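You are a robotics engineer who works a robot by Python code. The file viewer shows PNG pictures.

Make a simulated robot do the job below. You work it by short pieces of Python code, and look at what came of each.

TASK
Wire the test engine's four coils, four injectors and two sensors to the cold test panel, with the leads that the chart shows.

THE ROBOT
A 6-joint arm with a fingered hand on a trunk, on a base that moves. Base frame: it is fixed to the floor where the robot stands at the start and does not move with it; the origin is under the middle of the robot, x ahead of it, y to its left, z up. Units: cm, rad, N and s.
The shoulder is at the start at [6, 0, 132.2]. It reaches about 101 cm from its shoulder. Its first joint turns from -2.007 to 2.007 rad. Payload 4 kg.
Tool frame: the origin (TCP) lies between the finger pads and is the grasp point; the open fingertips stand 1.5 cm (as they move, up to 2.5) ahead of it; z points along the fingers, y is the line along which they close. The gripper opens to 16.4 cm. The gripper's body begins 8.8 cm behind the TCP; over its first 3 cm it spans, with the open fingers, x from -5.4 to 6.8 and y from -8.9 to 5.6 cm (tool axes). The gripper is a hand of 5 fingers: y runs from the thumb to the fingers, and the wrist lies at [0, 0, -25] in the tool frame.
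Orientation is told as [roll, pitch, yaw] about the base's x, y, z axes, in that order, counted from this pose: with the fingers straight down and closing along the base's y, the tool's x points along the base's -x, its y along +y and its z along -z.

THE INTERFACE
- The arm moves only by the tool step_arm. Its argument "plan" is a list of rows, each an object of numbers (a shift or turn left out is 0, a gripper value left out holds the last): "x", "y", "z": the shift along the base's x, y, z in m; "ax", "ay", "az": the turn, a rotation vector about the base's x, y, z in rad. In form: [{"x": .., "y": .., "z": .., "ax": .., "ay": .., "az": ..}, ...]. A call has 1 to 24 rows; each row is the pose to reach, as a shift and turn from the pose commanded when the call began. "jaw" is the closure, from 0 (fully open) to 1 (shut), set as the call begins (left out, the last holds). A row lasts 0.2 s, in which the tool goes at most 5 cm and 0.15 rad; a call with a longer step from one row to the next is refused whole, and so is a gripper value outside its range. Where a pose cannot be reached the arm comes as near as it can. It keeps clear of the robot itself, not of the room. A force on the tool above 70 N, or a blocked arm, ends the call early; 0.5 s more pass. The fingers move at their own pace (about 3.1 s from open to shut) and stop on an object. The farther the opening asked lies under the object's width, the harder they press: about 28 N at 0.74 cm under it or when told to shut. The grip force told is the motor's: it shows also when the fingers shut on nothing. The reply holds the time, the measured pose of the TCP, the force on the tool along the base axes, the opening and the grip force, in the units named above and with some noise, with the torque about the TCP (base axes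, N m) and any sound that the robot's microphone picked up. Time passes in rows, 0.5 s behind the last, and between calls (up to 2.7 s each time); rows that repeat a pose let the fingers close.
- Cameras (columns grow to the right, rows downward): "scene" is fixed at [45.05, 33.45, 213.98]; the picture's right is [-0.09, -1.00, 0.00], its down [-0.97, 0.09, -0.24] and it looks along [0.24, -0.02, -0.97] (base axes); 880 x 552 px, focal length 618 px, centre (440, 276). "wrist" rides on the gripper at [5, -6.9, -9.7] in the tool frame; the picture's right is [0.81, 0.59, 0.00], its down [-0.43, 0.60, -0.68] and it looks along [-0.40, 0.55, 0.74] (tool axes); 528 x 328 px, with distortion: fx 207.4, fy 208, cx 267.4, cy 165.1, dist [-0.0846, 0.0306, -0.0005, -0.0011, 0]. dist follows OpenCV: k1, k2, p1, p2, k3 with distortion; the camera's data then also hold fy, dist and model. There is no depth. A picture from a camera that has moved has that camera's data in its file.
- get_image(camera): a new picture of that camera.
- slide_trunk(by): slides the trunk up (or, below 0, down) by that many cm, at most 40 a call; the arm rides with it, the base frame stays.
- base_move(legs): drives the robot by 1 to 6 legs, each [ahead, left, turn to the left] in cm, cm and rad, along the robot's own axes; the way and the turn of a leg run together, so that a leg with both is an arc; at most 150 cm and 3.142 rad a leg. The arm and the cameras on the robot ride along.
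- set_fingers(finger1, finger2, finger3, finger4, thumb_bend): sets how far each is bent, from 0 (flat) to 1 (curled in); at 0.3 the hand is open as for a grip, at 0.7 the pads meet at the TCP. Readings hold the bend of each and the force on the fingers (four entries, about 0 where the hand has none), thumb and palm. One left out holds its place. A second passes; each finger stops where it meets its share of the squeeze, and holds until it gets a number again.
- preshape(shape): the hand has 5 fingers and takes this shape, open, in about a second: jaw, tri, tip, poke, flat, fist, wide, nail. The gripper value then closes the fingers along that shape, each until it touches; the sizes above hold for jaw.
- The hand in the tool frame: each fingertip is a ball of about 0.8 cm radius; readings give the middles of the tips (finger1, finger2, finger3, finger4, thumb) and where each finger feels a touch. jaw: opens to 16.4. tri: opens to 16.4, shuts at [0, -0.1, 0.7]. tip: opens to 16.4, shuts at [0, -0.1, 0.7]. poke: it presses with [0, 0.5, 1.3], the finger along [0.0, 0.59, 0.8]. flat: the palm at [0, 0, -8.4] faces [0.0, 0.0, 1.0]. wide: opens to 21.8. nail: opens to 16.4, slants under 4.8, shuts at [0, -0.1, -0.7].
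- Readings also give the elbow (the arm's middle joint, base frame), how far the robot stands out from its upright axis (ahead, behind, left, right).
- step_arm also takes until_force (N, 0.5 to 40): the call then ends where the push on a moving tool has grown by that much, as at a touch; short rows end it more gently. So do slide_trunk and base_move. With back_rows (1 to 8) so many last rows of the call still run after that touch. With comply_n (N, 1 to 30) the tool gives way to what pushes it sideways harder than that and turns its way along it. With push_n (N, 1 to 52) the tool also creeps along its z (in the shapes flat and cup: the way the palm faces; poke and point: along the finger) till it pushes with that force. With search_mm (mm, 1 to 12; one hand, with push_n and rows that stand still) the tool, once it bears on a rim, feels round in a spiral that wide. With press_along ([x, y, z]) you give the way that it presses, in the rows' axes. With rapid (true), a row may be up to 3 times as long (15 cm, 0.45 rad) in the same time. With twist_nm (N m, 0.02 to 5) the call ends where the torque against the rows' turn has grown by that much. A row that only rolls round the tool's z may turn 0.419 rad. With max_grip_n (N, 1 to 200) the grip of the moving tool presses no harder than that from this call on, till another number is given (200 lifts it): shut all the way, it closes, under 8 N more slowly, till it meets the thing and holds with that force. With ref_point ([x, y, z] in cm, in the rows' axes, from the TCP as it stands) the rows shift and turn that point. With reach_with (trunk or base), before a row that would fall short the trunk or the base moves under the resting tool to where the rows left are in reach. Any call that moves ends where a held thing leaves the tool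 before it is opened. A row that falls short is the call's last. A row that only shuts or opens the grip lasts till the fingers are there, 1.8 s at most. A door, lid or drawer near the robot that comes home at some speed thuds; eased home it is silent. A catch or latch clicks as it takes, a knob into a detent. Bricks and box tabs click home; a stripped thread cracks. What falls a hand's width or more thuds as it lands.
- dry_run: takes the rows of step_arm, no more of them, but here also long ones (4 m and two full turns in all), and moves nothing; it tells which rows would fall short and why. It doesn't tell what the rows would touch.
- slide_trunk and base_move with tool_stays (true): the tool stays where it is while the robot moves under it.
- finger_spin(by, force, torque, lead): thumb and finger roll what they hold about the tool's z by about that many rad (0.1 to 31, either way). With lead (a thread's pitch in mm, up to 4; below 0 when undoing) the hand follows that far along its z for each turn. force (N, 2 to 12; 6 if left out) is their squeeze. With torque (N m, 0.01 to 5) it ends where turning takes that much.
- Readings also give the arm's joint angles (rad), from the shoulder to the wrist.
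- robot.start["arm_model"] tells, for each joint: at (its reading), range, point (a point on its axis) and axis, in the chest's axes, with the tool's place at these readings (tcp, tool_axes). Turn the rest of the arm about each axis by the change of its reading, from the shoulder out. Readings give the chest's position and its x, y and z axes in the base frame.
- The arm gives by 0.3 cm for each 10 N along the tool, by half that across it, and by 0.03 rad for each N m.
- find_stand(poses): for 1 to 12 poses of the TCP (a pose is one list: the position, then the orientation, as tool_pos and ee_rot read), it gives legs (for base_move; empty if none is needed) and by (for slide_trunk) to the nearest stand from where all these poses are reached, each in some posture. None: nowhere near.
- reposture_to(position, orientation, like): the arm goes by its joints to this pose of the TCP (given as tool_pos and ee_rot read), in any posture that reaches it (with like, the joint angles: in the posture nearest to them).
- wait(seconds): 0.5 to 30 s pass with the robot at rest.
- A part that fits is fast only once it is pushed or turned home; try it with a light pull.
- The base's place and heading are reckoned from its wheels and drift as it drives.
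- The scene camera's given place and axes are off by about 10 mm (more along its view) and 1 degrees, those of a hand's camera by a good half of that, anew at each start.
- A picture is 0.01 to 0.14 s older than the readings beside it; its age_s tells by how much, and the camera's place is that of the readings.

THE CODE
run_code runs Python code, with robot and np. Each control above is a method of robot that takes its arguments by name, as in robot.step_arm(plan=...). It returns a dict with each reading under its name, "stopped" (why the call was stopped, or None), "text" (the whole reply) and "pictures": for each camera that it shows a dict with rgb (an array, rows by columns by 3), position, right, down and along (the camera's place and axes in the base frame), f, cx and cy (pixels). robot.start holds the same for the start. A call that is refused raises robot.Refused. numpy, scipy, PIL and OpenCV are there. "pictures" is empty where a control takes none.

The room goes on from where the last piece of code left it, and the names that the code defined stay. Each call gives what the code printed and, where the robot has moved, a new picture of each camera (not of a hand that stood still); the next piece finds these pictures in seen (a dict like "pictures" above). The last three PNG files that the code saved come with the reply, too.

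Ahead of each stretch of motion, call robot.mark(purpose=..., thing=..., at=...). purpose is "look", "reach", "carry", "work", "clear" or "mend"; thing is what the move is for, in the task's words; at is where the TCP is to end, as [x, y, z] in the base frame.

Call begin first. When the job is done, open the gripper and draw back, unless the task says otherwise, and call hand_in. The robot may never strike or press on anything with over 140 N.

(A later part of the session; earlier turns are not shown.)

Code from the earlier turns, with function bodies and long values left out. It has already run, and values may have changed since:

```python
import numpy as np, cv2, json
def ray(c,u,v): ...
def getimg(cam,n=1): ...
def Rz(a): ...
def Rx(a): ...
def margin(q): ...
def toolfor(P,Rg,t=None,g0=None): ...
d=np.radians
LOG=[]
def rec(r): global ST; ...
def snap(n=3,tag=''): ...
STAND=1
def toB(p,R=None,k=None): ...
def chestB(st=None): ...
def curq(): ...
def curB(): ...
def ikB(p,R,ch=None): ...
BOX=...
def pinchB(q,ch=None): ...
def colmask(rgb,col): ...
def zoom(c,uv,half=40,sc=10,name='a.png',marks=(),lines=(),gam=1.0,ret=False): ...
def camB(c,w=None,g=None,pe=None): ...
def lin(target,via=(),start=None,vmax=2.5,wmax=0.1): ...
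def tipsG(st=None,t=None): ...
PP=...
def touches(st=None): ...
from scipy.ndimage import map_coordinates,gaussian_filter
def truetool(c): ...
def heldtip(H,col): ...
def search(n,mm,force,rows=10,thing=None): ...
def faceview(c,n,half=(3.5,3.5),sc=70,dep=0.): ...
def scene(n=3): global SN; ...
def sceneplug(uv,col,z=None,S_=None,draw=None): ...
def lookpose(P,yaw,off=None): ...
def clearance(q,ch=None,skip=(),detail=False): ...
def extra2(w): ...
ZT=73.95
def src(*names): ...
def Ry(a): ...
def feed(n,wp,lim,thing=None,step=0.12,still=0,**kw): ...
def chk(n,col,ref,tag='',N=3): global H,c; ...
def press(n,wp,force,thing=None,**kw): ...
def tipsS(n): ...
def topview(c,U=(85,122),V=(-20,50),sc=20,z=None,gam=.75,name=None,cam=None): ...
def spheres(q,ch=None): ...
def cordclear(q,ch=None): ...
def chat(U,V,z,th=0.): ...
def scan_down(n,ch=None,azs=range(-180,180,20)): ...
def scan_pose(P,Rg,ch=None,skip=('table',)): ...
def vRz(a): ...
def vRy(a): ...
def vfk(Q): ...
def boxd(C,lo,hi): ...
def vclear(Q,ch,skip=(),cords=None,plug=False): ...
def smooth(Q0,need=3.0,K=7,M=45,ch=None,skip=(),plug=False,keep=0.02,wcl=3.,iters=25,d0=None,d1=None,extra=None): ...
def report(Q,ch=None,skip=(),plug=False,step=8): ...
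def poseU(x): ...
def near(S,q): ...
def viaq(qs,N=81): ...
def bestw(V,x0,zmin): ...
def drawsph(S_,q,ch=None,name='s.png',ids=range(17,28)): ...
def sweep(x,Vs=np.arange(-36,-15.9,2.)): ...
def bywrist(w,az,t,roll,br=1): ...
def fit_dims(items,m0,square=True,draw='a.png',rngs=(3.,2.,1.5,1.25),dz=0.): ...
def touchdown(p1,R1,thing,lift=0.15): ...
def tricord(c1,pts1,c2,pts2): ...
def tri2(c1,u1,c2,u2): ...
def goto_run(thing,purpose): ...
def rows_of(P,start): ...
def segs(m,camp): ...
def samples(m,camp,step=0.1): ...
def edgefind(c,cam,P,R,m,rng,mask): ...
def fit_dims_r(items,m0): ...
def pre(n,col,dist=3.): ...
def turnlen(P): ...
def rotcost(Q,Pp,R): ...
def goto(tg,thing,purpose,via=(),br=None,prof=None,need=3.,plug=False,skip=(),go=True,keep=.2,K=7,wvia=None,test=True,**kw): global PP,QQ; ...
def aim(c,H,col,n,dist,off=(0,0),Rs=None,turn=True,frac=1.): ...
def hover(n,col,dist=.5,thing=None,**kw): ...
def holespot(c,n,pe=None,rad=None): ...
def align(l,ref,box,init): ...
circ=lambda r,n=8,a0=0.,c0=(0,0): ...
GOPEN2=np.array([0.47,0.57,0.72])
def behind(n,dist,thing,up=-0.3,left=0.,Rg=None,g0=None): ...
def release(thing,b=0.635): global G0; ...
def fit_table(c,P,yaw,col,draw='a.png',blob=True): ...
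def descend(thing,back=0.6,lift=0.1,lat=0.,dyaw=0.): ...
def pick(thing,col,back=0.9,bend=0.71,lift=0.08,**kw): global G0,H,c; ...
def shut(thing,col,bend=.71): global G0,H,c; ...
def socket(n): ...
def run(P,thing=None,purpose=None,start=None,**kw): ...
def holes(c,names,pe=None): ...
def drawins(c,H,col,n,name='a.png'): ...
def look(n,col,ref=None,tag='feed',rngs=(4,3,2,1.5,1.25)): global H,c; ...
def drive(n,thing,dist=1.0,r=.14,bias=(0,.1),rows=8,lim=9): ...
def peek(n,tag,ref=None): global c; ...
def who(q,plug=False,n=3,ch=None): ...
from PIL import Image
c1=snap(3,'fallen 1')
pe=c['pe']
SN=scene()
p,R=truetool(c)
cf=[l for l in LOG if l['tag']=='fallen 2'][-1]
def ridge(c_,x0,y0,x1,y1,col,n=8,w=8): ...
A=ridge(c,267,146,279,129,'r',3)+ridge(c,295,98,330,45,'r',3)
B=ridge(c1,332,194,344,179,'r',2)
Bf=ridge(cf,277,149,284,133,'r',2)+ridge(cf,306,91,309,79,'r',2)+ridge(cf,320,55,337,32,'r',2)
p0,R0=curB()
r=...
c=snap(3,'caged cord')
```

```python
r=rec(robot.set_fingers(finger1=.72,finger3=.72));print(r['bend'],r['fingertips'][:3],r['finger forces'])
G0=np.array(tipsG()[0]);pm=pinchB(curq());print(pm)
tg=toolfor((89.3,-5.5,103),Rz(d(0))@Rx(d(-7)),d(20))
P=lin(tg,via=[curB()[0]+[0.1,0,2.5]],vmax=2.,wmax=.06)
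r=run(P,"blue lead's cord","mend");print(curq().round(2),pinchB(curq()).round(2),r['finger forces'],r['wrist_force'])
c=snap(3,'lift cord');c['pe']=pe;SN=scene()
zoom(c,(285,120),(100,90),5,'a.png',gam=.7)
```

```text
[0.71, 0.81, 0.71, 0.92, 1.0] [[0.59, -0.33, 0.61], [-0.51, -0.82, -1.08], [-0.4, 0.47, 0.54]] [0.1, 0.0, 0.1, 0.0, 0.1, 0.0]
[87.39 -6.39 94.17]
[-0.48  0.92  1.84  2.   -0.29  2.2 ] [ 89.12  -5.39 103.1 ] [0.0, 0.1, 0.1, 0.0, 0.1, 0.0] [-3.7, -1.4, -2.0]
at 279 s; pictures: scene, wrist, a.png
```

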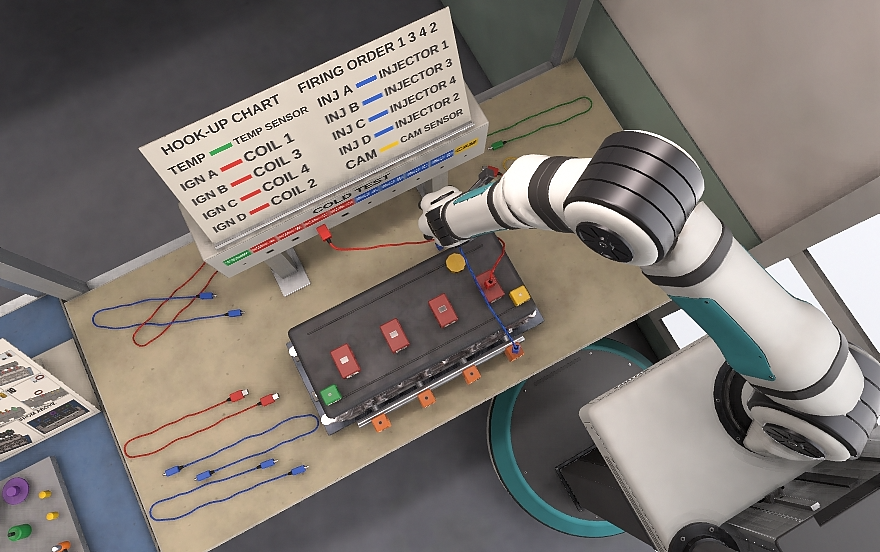

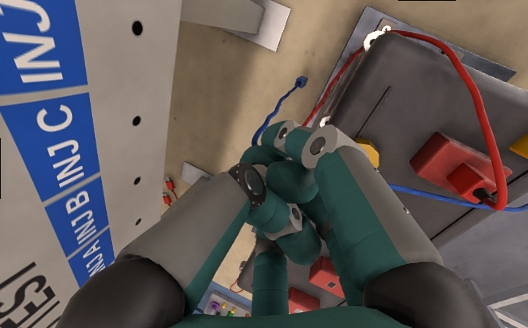

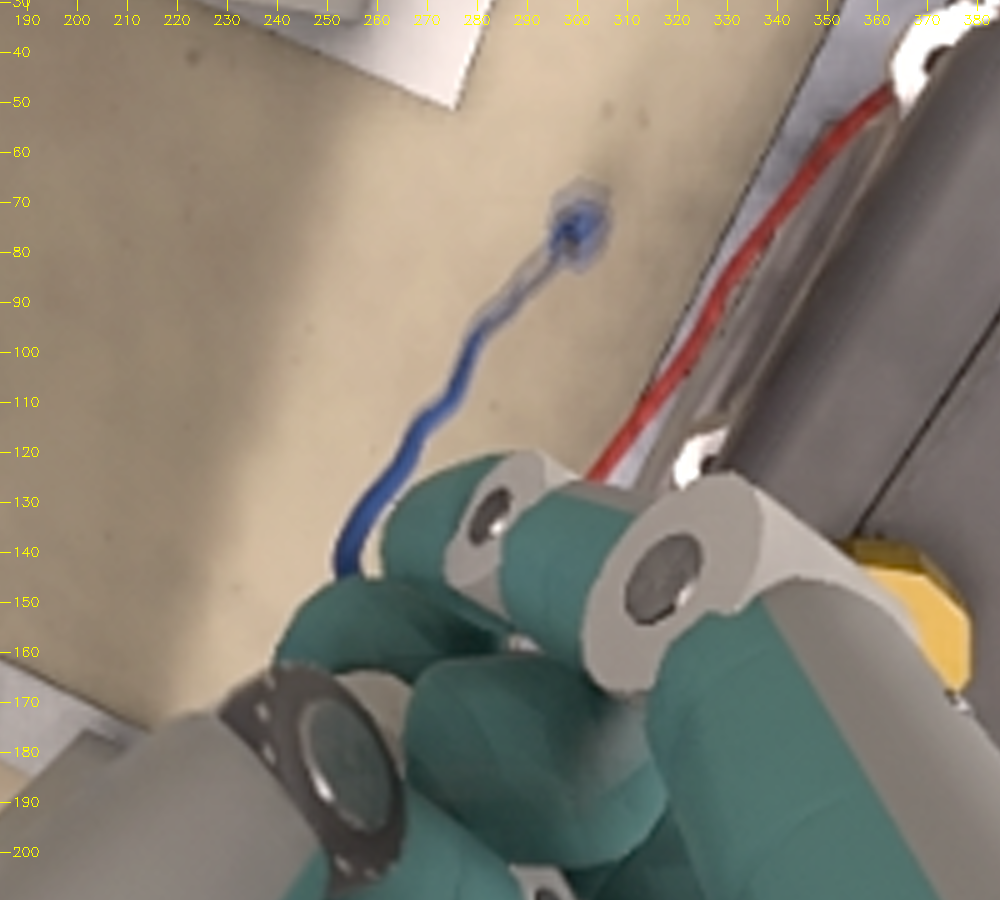

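```python
r=rec(robot.wait(seconds=1.));print([l for l in r['text'].split('\n') if 'force' in l or 'touch' in l or 'torque' in l])
c=snap(1,'lift cord b');c['pe']=pe;SN=scene()
zoom(c,(285,120),(100,90),5,'a.png',gam=.7)
zoom(SN,(478,290),(55,75),7,'s.png',gam=.7)
```

```text
['wrist_force: [-2.0, -1.6, -0.8]', 'mean force: [-3.19, -1.45, -1.55]', 'ft_torque: [-0.01, -0.02, 0.04]', 'grip_force: 0.0', 'finger forces: [0.0, 0.0, 0.0, 0.0, 0.1, 0.1]']
at 280 s; pictures: scene, wrist, a.png, s.png
```

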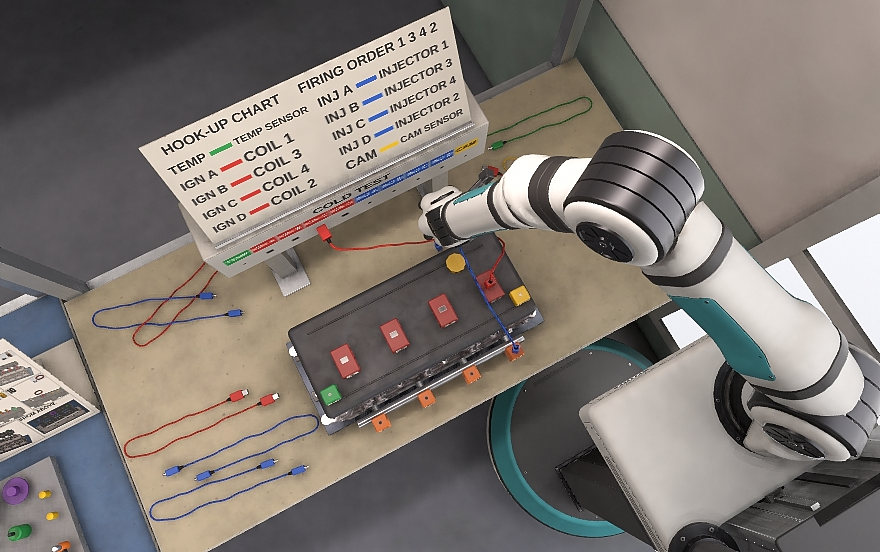

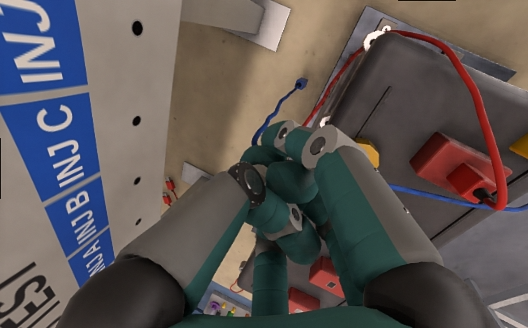

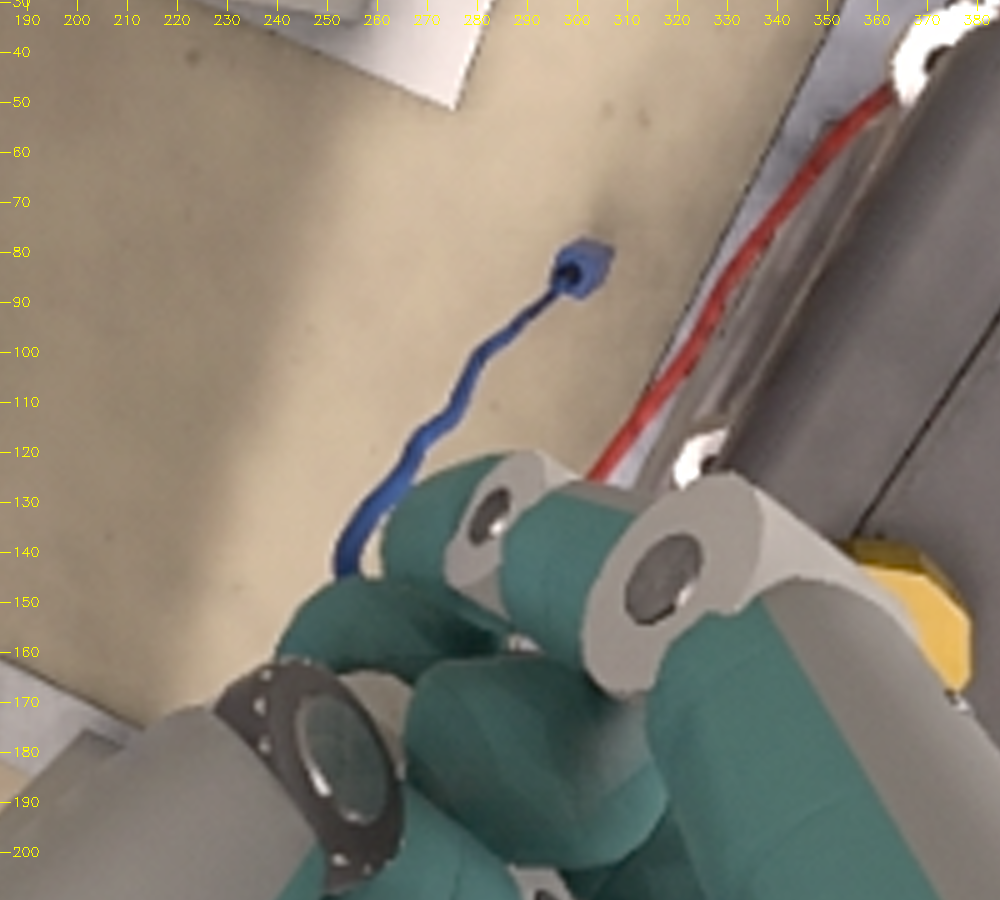

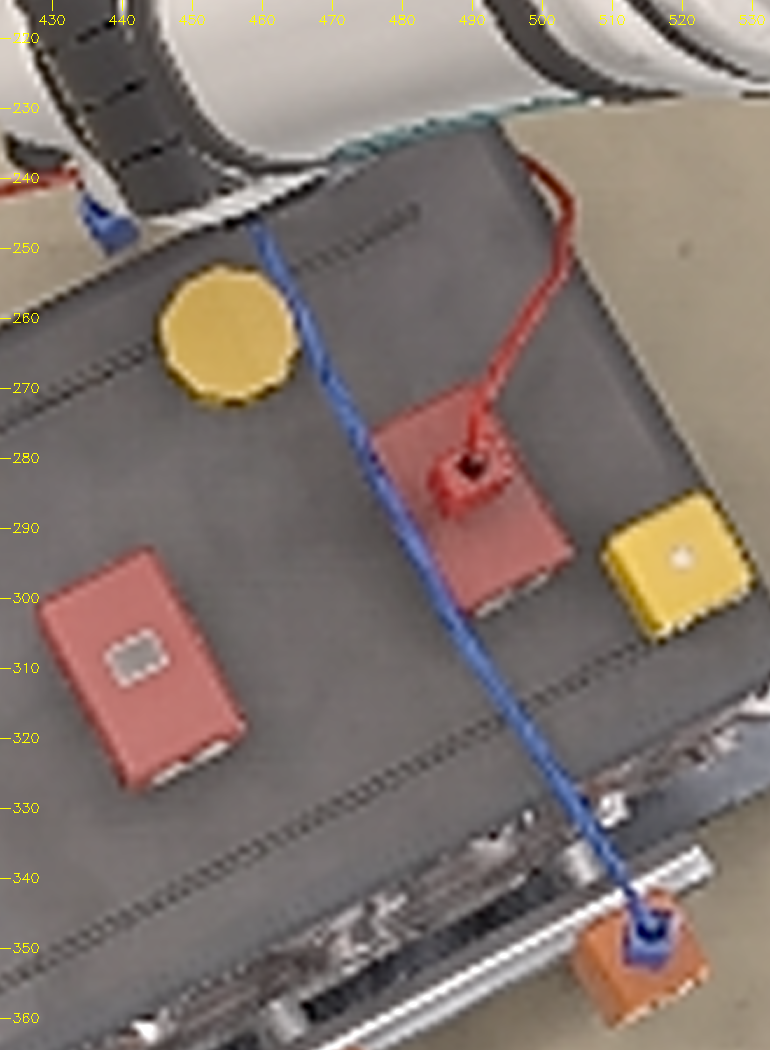

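```python
BOX['engine']=(np.array([65.8,-15.5,70.]),np.array([85.5,32.3,93.9]))
ch=chestB()
for yaw in range(-60,101,20):
    print(yaw,[(q.round(2).tolist(),round(float(vclear(q,ch,('table','B4'))[0].min()),1)) for q in ikB(*toolfor((79,-29,ZT+1.1),Rz(d(yaw)),g0=GOPEN2),ch) if margin(q)>.05])
for P_,yaw,t in[((81,-7,112.6),0,20),((80.5,-20,109),0,22),((79,-27,103),5,25),((70,-31,90),10,30),((68,-32,86),15,34)]:
    print(P_,round(np.linalg.norm(np.array(P_)-[60.9,-7.9,89]),1),[(q.round(2).tolist(),round(float(vclear(q,ch,('table','B4'))[0].min()),1)) for q in ikB(*toolfor(P_,Rz(d(yaw)),d(t)),ch) if margin(q)>.05])
```

```text
-60 [([-0.26, 1.7, 1.51, -1.9, 0.66, 0.74], -2.8), ([-0.26, 1.7, 1.51, 1.24, -0.66, -2.4], -2.8)]
-40 [([-0.19, 1.7, 1.62, -2.39, 0.77, 0.84], -0.5), ([-0.19, 1.7, 1.62, 0.75, -0.77, -2.3], -0.5)]
-20 [([-0.06, 1.71, 1.69, 0.32, -0.89, -2.37], 3.4)]
0 [([0.13, 1.72, 1.7, -0.09, -0.93, -2.55], 4.2)]
20 [([0.3, 1.71, 1.67, 2.64, 0.85, 0.44], 5.7), ([0.3, 1.71, 1.67, -0.5, -0.85, -2.7], 5.7)]
40 [([0.41, 1.7, 1.58, 2.19, 0.72, 0.44], 7.3), ([0.41, 1.7, 1.58, -0.95, -0.72, -2.7], 7.3)]
60 [([0.45, 1.7, 1.46, 1.68, 0.65, 0.6], 7.9), ([0.45, 1.7, 1.46, -1.46, -0.65, -2.54], 7.9)]
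80 [([0.44, 1.72, 1.3, 1.18, 0.69, 0.81], 8.7), ([0.44, 1.72, 1.3, -1.96, -0.69, -2.33], 8.7)]
100 [([0.4, 1.77, 1.12, 0.79, 0.8, 0.92], 8.7), ([0.4, 1.77, 1.12, -2.35, -0.8, -2.22], 8.7)]
(81, -7, 112.6) 31.0 [([-0.48, 0.55, 2.23, -1.26, 0.17, -0.79], 9.1), ([-0.48, 0.55, 2.23, 1.89, -0.17, 2.35], 9.1)]
(80.5, -20, 109) 30.5 [([-0.16, 0.6, 2.36, 0.3, -0.21, -2.65], 8.9)]
(79, -27, 103) 29.8 [([0.08, 0.8, 2.36, -0.15, -0.46, -2.52], 10.8)]
(70, -31, 90) 24.8 [([0.36, 1.31, 2.27, -0.32, -0.93, -2.78], 5.3)]
(68, -32, 86) 25.3 [([0.54, 1.47, 2.17, 2.65, 1.0, 0.22], 2.0), ([0.54, 1.47, 2.17, -0.49, -1.0, -2.93], 2.0)]
at 280 s; pictures: none, as the robot has not moved
```

```python
tg=toolfor((79.5,-25.5,104.3),Rz(d(18))@Rx(d(5)),d(24))
goto(tg,"blue lead's cord","mend",via=[(85,-6,108.4),(81,-7.5,112.2),(80.5,-13.5,111.8),(80.3,-20,108.7)],br=0,keep=3.,vmax=2.2,wmax=.09,need=2.,skip=('B4',),test=False)
Pp=vclear(QQ,chestB())[1];print(np.linalg.norm(Pp-[60.9,-7.9,89],axis=1)[::8].round(1));print(QQ[::16].round(2))
```

```text
min clear 6.02 at 0 (sphere 4), margin 0.22, min|j6| 0.01, rows 9
[89, -5, 103]:6.0 [87, -6, 106]:7.5 [84, -6, 110]:8.7 [81, -7, 112]:8.8 [81, -11, 112]:8.2 [80, -15, 111]:8.1 [80, -19, 109]:8.2 [80, -22, 107]:9.1 [79, -25, 104]:10.2
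[-0.48  0.92  1.84  2.   -0.29  2.2 ] -> [0.16 0.76 2.32 2.41 0.39 0.93] turn [0.43, 0.39]
[31.7 31.3 31.  30.8 30.6 30.5 30.6 30.4 30.2 30.  29.8]
[[-0.48  0.92  1.84  2.   -0.29  2.2 ]
 [-0.47  0.73  2.03  2.12 -0.21  2.02]
 [-0.43  0.55  2.22  2.25 -0.12  1.8 ]
 [-0.23  0.53  2.32  2.33  0.04  1.5 ]
 [-0.03  0.62  2.34  2.39  0.21  1.2 ]
 [ 0.16  0.76  2.32  2.41  0.39  0.93]]
at 280 s; pictures: none, as the robot has not moved
```

```python
print(len(PP),robot.dry_run(plan=rows_of(PP[:24],curB()))['text'].split('\n')[0])
r=goto_run("blue lead's cord","mend");print(r['wrist_force'])
c=snap(1,'swing out');SN=scene()
Image.fromarray((255*(c['rgb']/255.)**.7).astype(np.uint8)).resize((1320,820),Image.LANCZOS).save('w.png')
```

```text
17 every row is in reach
at [0.16 0.76 2.33 2.42 0.39 0.92] off [-0.04 -0.17  0.06] fingers 0.1 0.0 []
[0.1, 1.2, -0.6]
at 286 s; pictures: scene, wrist, w.png
```

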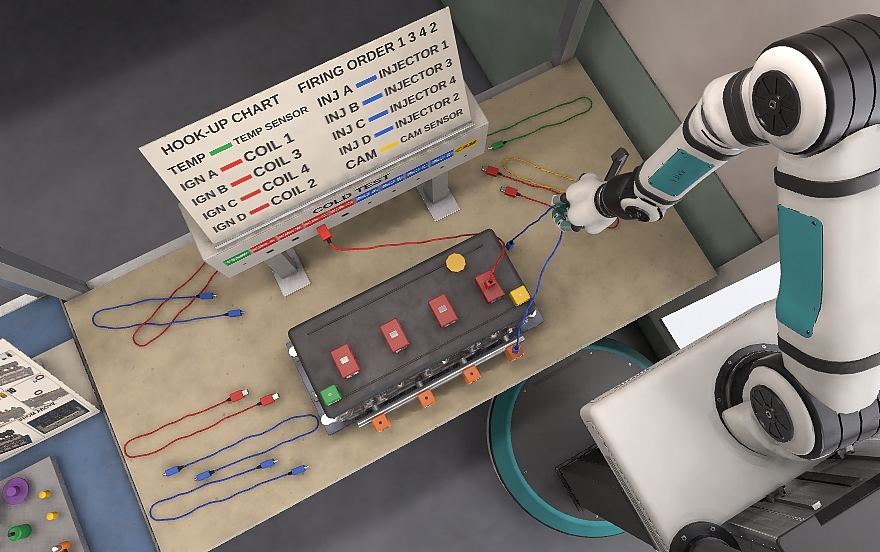

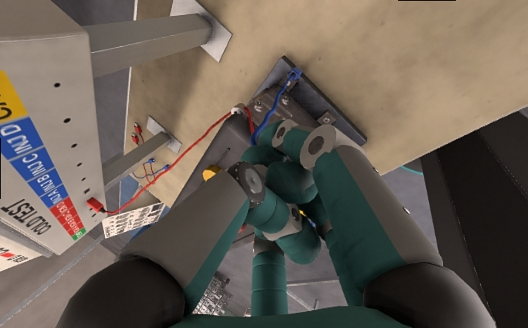

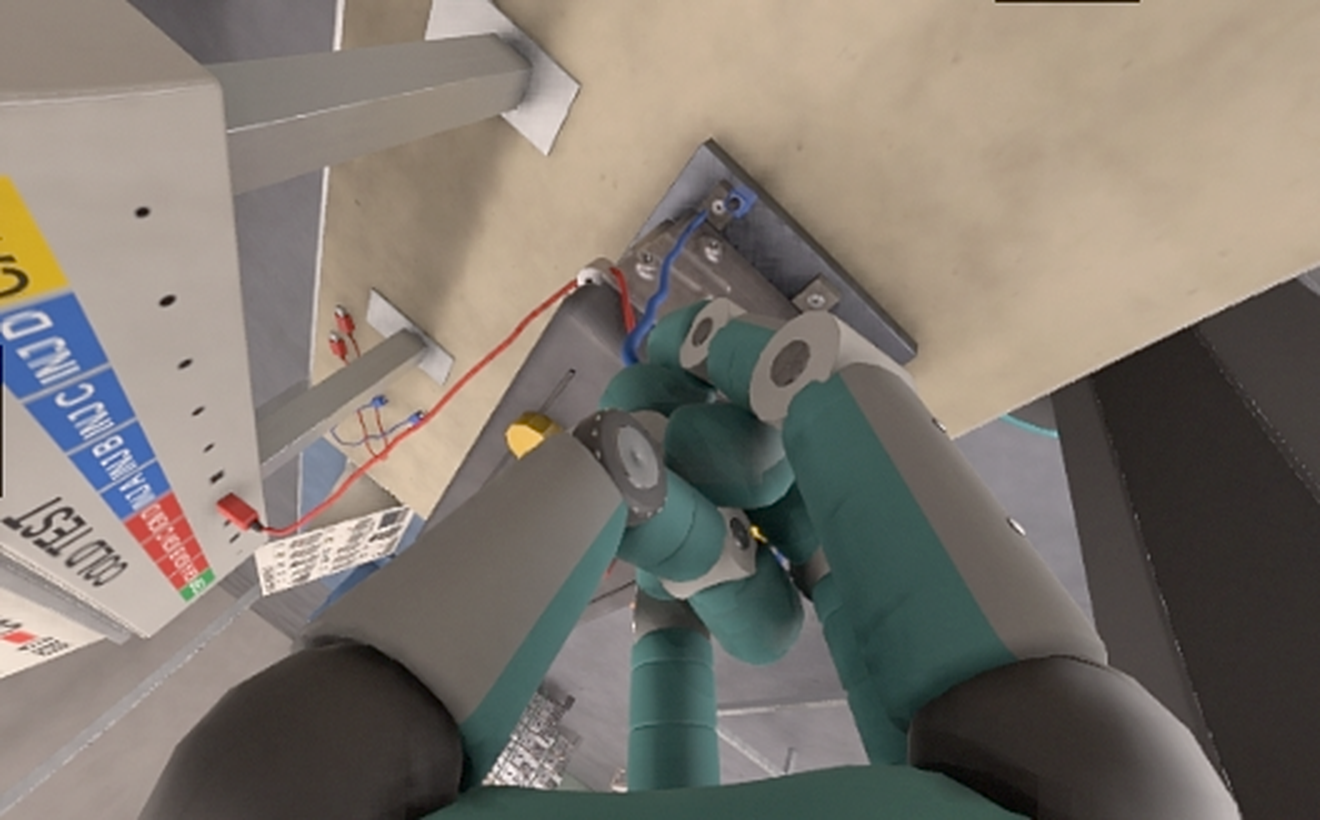

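```python
for k in range(5):
    a=getimg('wrist',1);a['st']=c['st'];a['stand']=STAND;s=getimg('scene',1) if False else None
    m=colmask(a['rgb'],'b')[40:110,260:340];m=cv2.GaussianBlur(m.astype(np.float32),(0,0),2.5);y,x=np.unravel_index(m.argmax(),m.shape)
    o,dv=ray(camB(a),x+260,y+40);print(x+260,y+40,[(o+dv*(z-o[2])/dv[2]).round(1).tolist() for z in(78,80)])
SN=scene();zoom(SN,(540,270),(70,90),5,'s.png',gam=.7)
```

```text
321 62 [[80.9, -23.5, 78.0], [80.9, -24.1, 80.0]]
321 62 [[80.9, -23.5, 78.0], [80.9, -24.1, 80.0]]
321 62 [[80.9, -23.5, 78.0], [80.9, -24.1, 80.0]]
321 62 [[80.9, -23.5, 78.0], [80.9, -24.1, 80.0]]
321 62 [[80.9, -23.5, 78.0], [80.9, -24.1, 80.0]]
at 288 s; pictures: s.png
```

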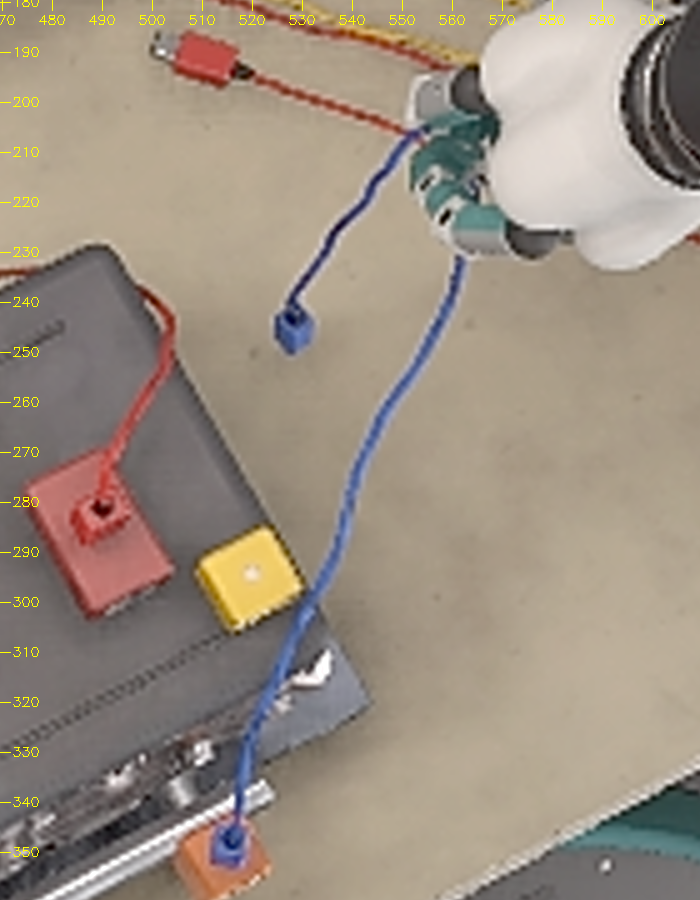

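```python
print(tri2(camB(a),(321,62),SN,(528.5,246)))
tg=toolfor((71.5,-33.5,89.5),Rz(d(25))@Rx(d(3)),d(28))
goto(tg,"blue lead's second plug","mend",via=[(79.3,-27.5,101.3),(76.5,-30.3,97)],br=0,keep=3.,vmax=1.8,wmax=.09,need=2.,skip=('B4',));print(ST['wrist_force'])
c=snap(1,'laid');SN=scene()
topview(c,U=(60,100),V=(-50,-10),sc=20,name='t.png');
```

```text
(array([ 80.9 , -23.65,  78.31]), np.float64(0.0969920070958355))
min clear 8.89 at 80 (sphere 26), margin 0.24, min|j6| 0.39, rows 6
[79, -26, 104]:10.7 [79, -27, 103]:10.7 [79, -28, 101]:10.7 [78, -29, 99]:10.9 [77, -30, 98]:11.6 [76, -31, 96]:12.0 [74, -32, 94]:11.3 [73, -33, 92]:9.7 [72, -33, 90]:8.9
[0.16 0.76 2.33 2.42 0.39 0.92] -> [0.53 1.26 2.16 2.42 0.67 0.35] turn [0.14, 0.14]
12 rows; every row is in reach
at [0.52 1.26 2.16 2.43 0.67 0.35] off [0.2  0.21 0.03] fingers 0.1 0.0 []
[0.0, 0.4, 0.4]
at 291 s; pictures: scene, wrist, t.png
```

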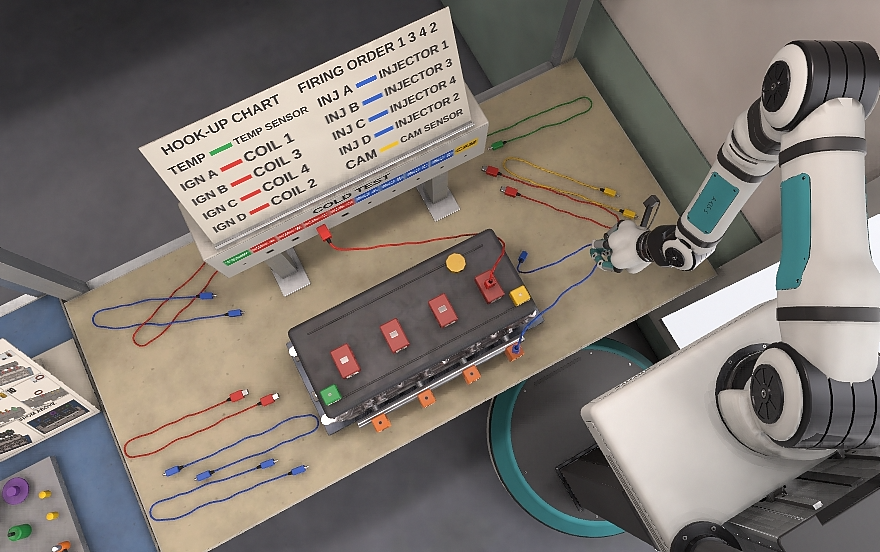

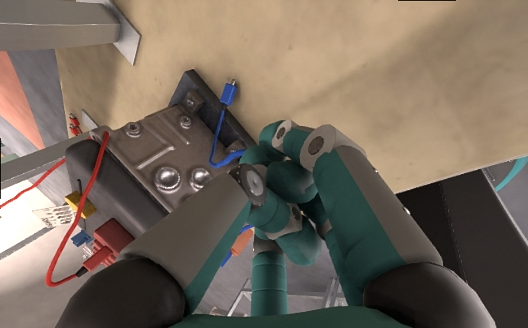

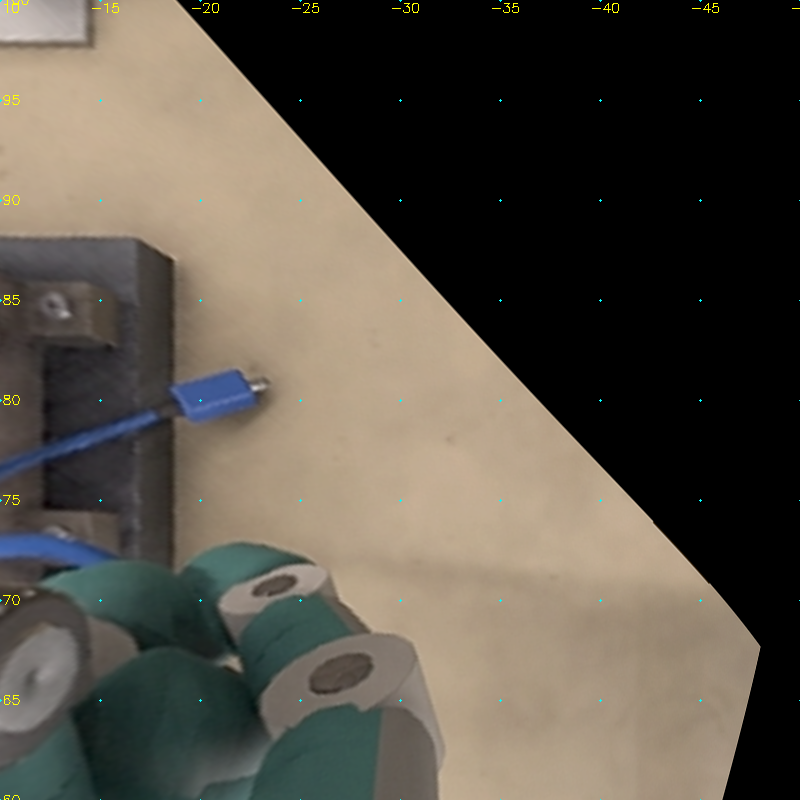

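```python
tg=toolfor((65,-37.5,88.5),Rz(d(25))@Rx(d(3)),d(18))
q0=curq();q1=ikB(*toolfor((68,-36,99.6),Rz(d(25))@Rx(d(3)),d(21)))[0];q2=ikB(*tg)[0];print(q1.round(2),q2.round(2),who(q1),who(q2))
P=lin(toolfor((68,-36,99.6),Rz(d(25))@Rx(d(3)),d(21)),vmax=1.5);print(robot.dry_run(plan=rows_of(P+[tg],curB()))['text'].split('\n')[0])
r=run(P,"blue lead's second plug","mend");print(r['wrist_force'])
c=snap(1,'drawn');SN=scene();zoom(SN,(560,280),(70,70),6,'s.png',gam=.7)
```

```text
[0.59 0.9  2.41 2.31 0.46 0.43] [0.66 1.25 2.2  2.48 0.51 0.17] [(9.5, 'B4', 26), (9.5, 'R1', 26), (9.5, 'cam', 26)] [(6.1, 'B4', 26), (6.1, 'R1', 26), (6.1, 'cam', 26)]
every row is in reach
[-0.6, 1.0, 0.2]
at 294 s; pictures: scene, wrist, s.png
```

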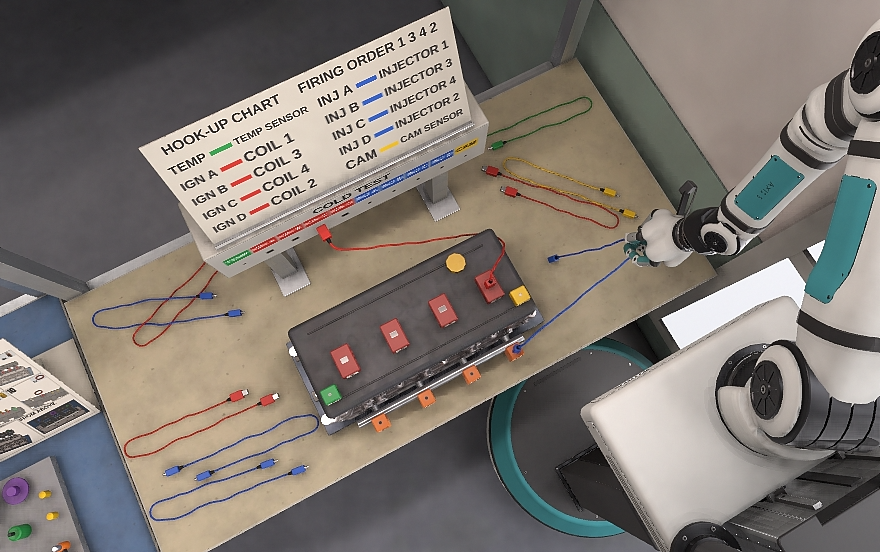

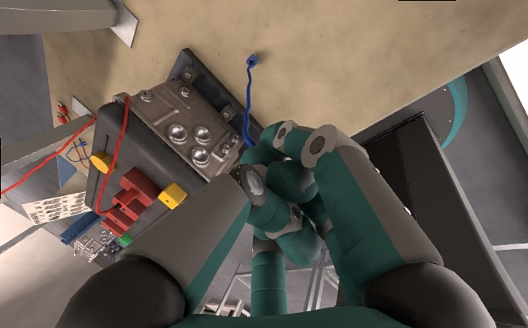

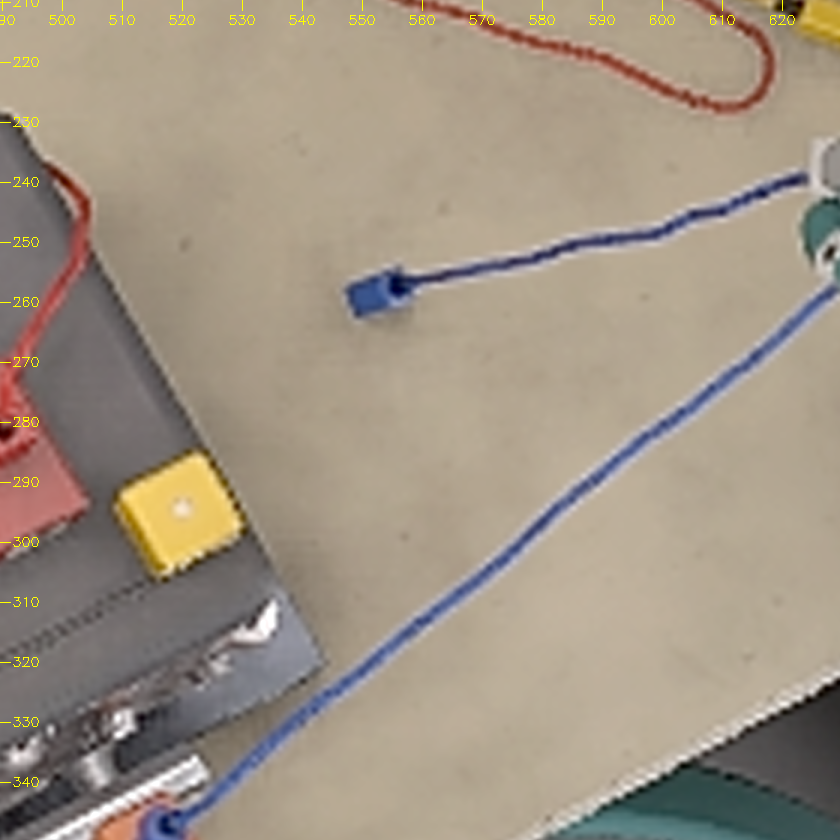

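```python
tg=toolfor((63,-38,86),Rz(d(30))@Rx(d(3)),d(16));q2=ikB(*tg)[0];print(q2.round(2),who(q2))
P=lin(tg,via=[toolfor((64.5,-37.2,95),Rz(d(27))@Rx(d(3)),d(19))[0]],vmax=1.6);print(robot.dry_run(plan=rows_of(P,curB()))['text'].split('\n')[0])
r=run(P,"blue lead's second plug","mend");print(r['wrist_force'])
c=snap(1,'laid 2');SN=scene();zoom(SN,(580,280),(80,70),6,'s.png',gam=.7)
```

```text
[0.7  1.32 2.15 2.48 0.46 0.05] [(5.3, 'B4', 26), (5.3, 'R1', 26), (5.3, 'cam', 26)]
every row is in reach
[-0.3, 1.3, 0.4]
at 296 s; pictures: scene, wrist, s.png
```

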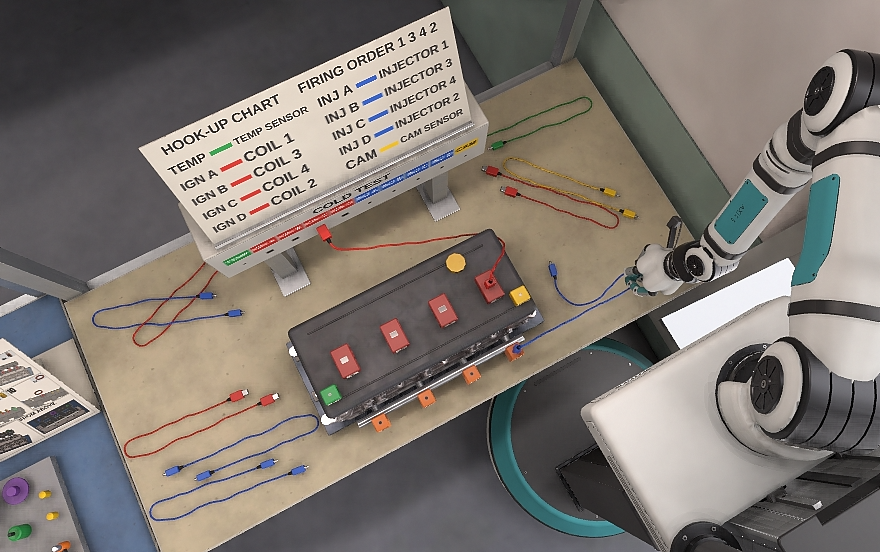

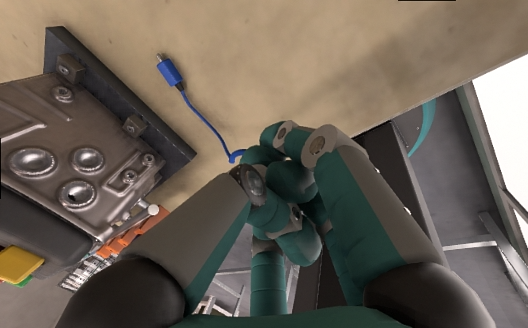

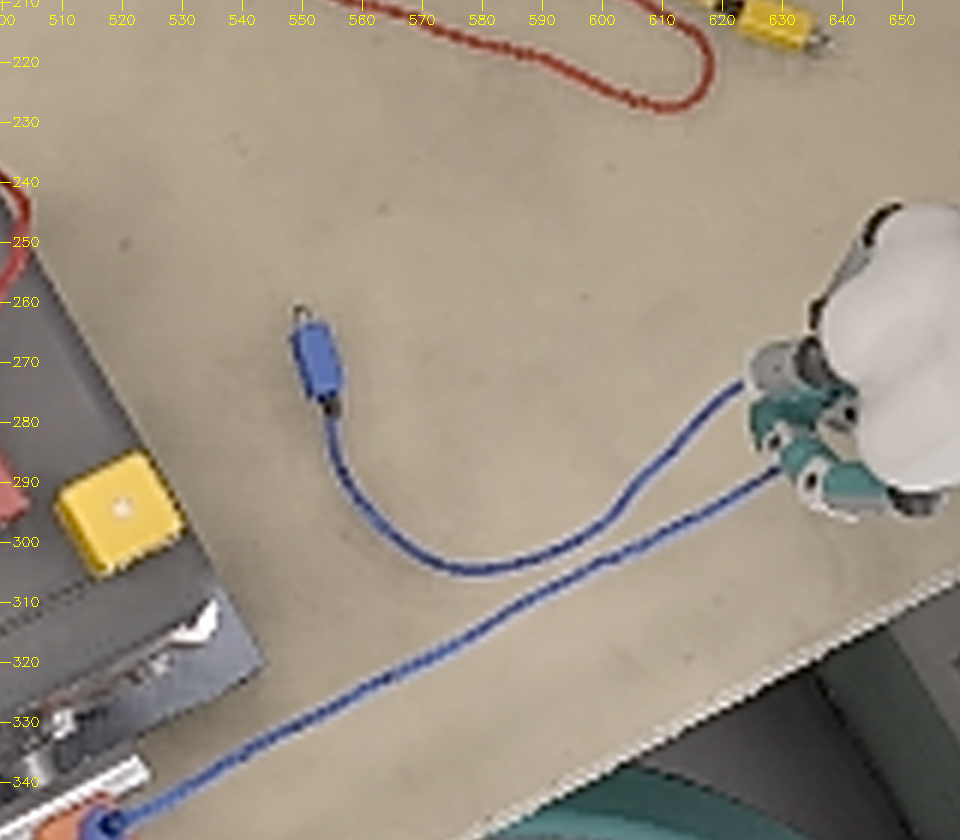

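```python
tg=toolfor((64,-35.5,77),Rz(d(22))@Rx(d(3)),d(16));q2=ikB(*tg)[0];print(q2.round(2),who(q2))
P=lin(tg,vmax=2.);print(robot.dry_run(plan=rows_of(P,curB()))['text'].split('\n')[0])
r=run(P,"blue lead's cord","mend");print(r['wrist_force'])
release("blue lead's cord",0.635);print(ST['bend'])
c=snap(2,'cord let go');SN=scene();zoom(SN,(580,290),(80,70),6,'s.png',gam=.7);zoom(c,(270,150),(110,80),5,'a.png',gam=.7)
```

```text
[0.58 1.58 1.92 2.63 0.55 0.15] [(1.6, 'table', 0), (5.8, 'B4', 26), (5.8, 'R1', 26)]
every row is in reach
[-0.3, 0.0, 1.0]
fingers [0.0, 0.1, 0.1, 0.0, 0.1, 0.0] []
[0.64, 0.81, 0.64, 0.91, 1.0]
at 300 s; pictures: scene, wrist, s.png, a.png
```

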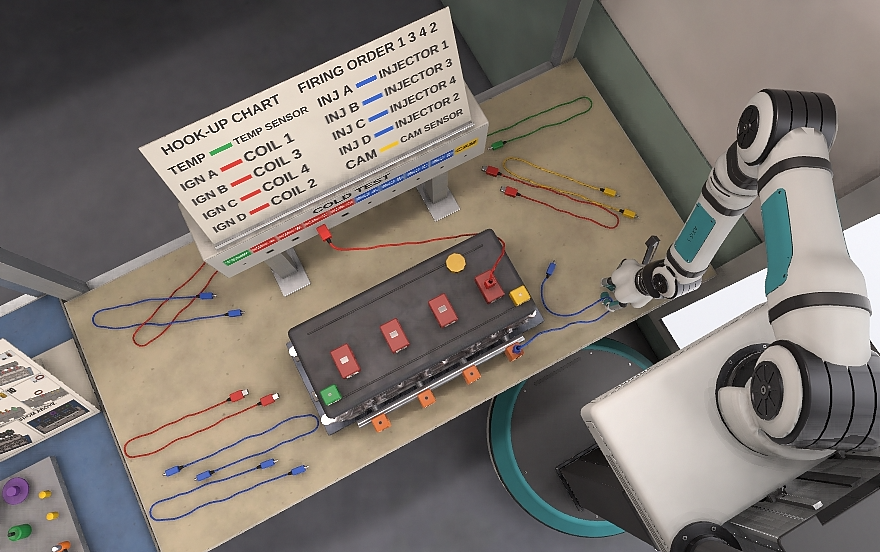

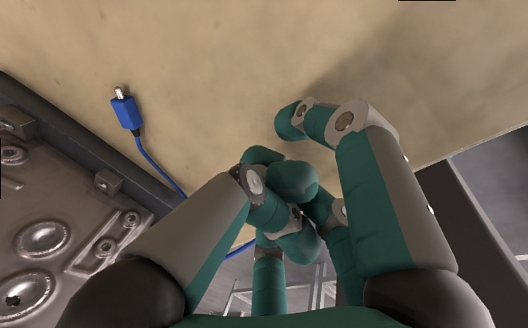

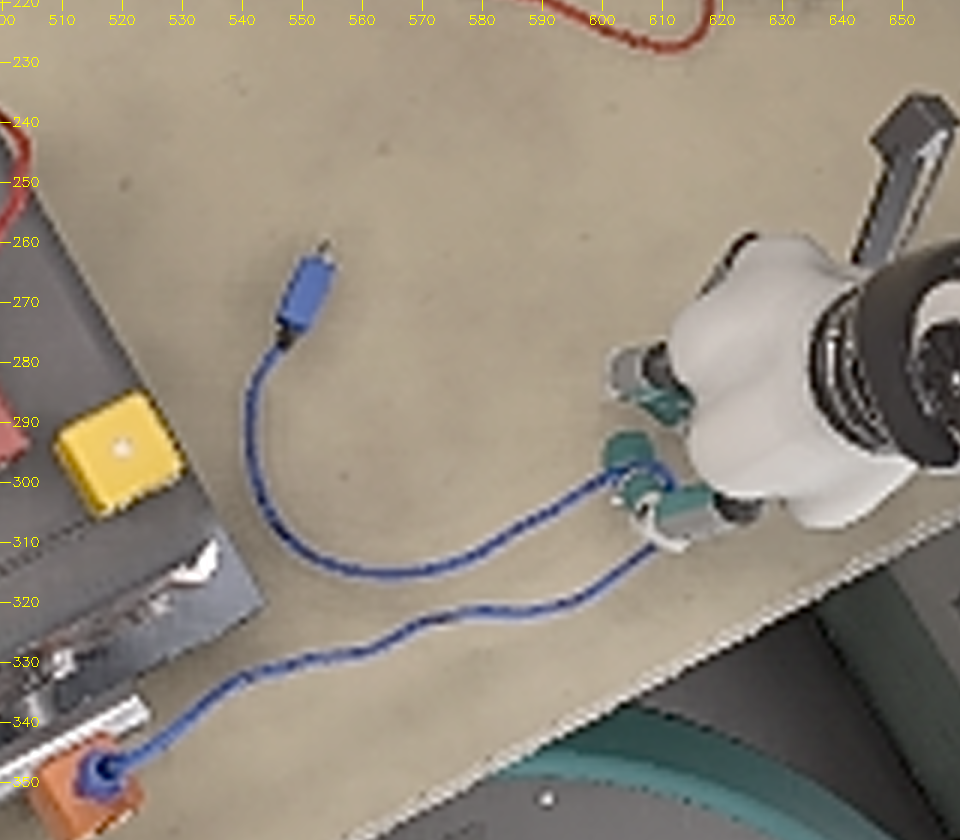

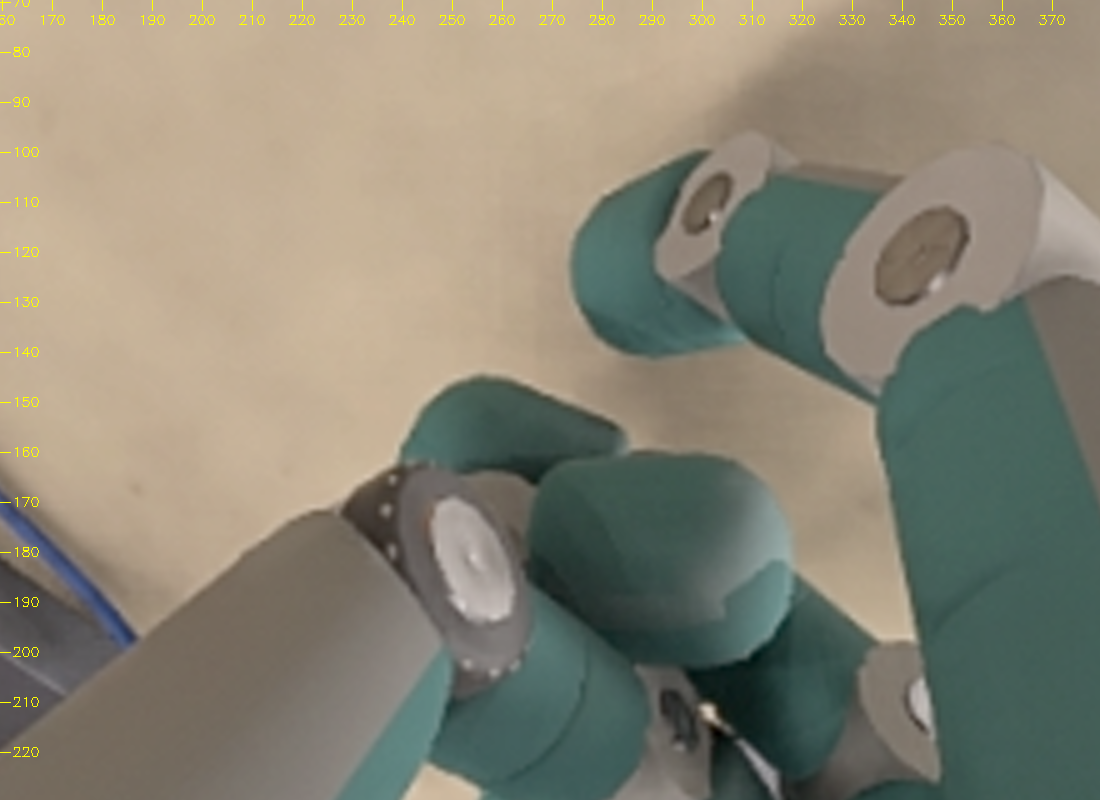

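```python
G0=GOPEN2.copy()
tg=toolfor((62.3,-47,76.3),Rz(d(22))@Rx(d(3)),d(14));q2=ikB(*tg)[0];print(q2.round(2),who(q2,n=4))
P=lin(tg,vmax=1.6);print(robot.dry_run(plan=rows_of(P,curB()))['text'].split('\n')[0])
r=run(P,"blue lead's cord","mend");print(r['wrist_force'])
SN=scene();zoom(SN,(590,280),(90,75),6,'s.png',gam=.7)
```

```text
[0.89 1.55 1.78 2.28 0.33 0.22] [(1.3, 'table', 0), (4.3, 'wall', 32), (6.7, 'B4', 26), (6.7, 'R1', 26)]
every row is in reach
[0.9, 0.3, 1.0]
at 303 s; pictures: scene, wrist, s.png
```

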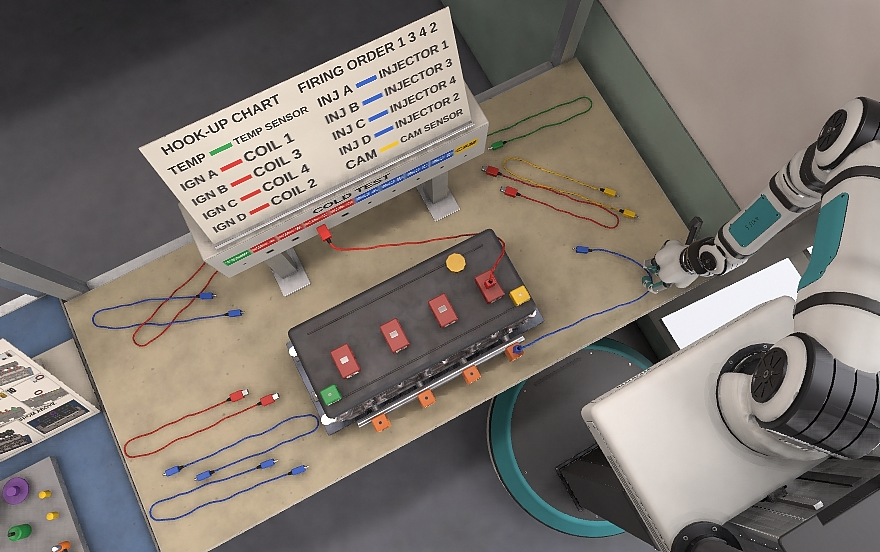

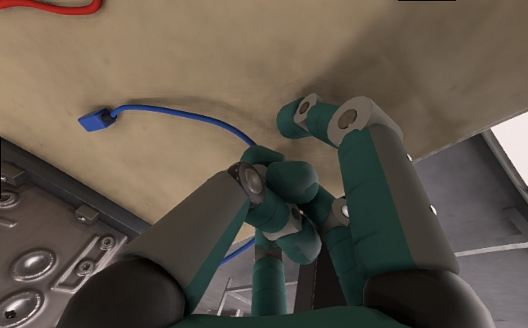

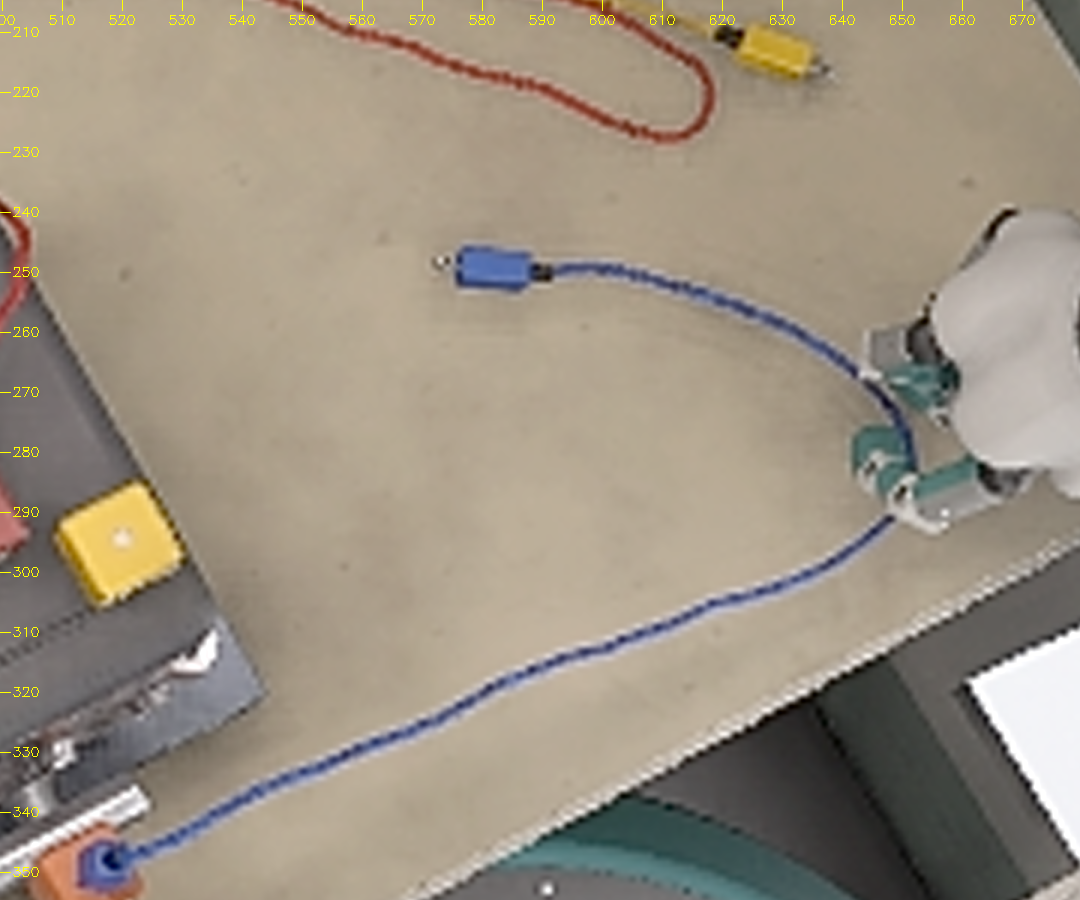

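```python
PLUG,PYAW=sceneplug((582,249.5),'b')
pm=pinchB(curq());lp=lookpose(PLUG,PYAW);tg=toolfor(*lp);print(lp[0])
L=Rz(d(22))[:,1]
goto(tg,"blue lead's second plug","reach",via=[pm+L*1.5+[0,0,.3],pm+L*3.3+[0,0,2.4],pm+L*5+[1.5,0,5.5]],br=0,keep=3.,prof=[(.45,.05)],vmax=2.2,wmax=.1,need=1.,skip=('B4',))
c=snap(4,'look BB2');SN=scene();zoom(SN,(590,280),(90,75),6,'s.png',gam=.7)
PLUG,PYAW=fit_table(c,PLUG,PYAW,'b')
```

```text
scene plug [ 74.88 -35.47  74.75] yaw 64
[ 73.04 -39.25  79.55]
min clear 1.08 at 0 (sphere 0), margin 0.59, min|j6| 0.33, rows 7
[62, -47, 76]:1.1 [62, -45, 77]:1.2 [61, -44, 78]:2.1 [61, -43, 80]:2.6 [62, -42, 82]:2.6 [63, -41, 82]:2.9 [66, -41, 81]:3.7 [69, -40, 81]:4.9 [73, -39, 80]:4.6
[0.89 1.56 1.78 2.27 0.33 0.23] -> [0.75 1.58 1.56 1.29 0.65 0.63] turn [0.82, 0.82]
11 rows; every row is in reach
at [0.75 1.57 1.57 1.3  0.64 0.62] off [-0.08 -0.    0.16] fingers 0.0 0.0 []
flat fit [ 74.34 -35.38  74.59] yaw 45.5 n 43 med 0.11
table fit [ 74.34 -35.4 ] yaw 46.0 n 74 med 0.2
at 305 s; pictures: scene, wrist, s.png, a.png
```

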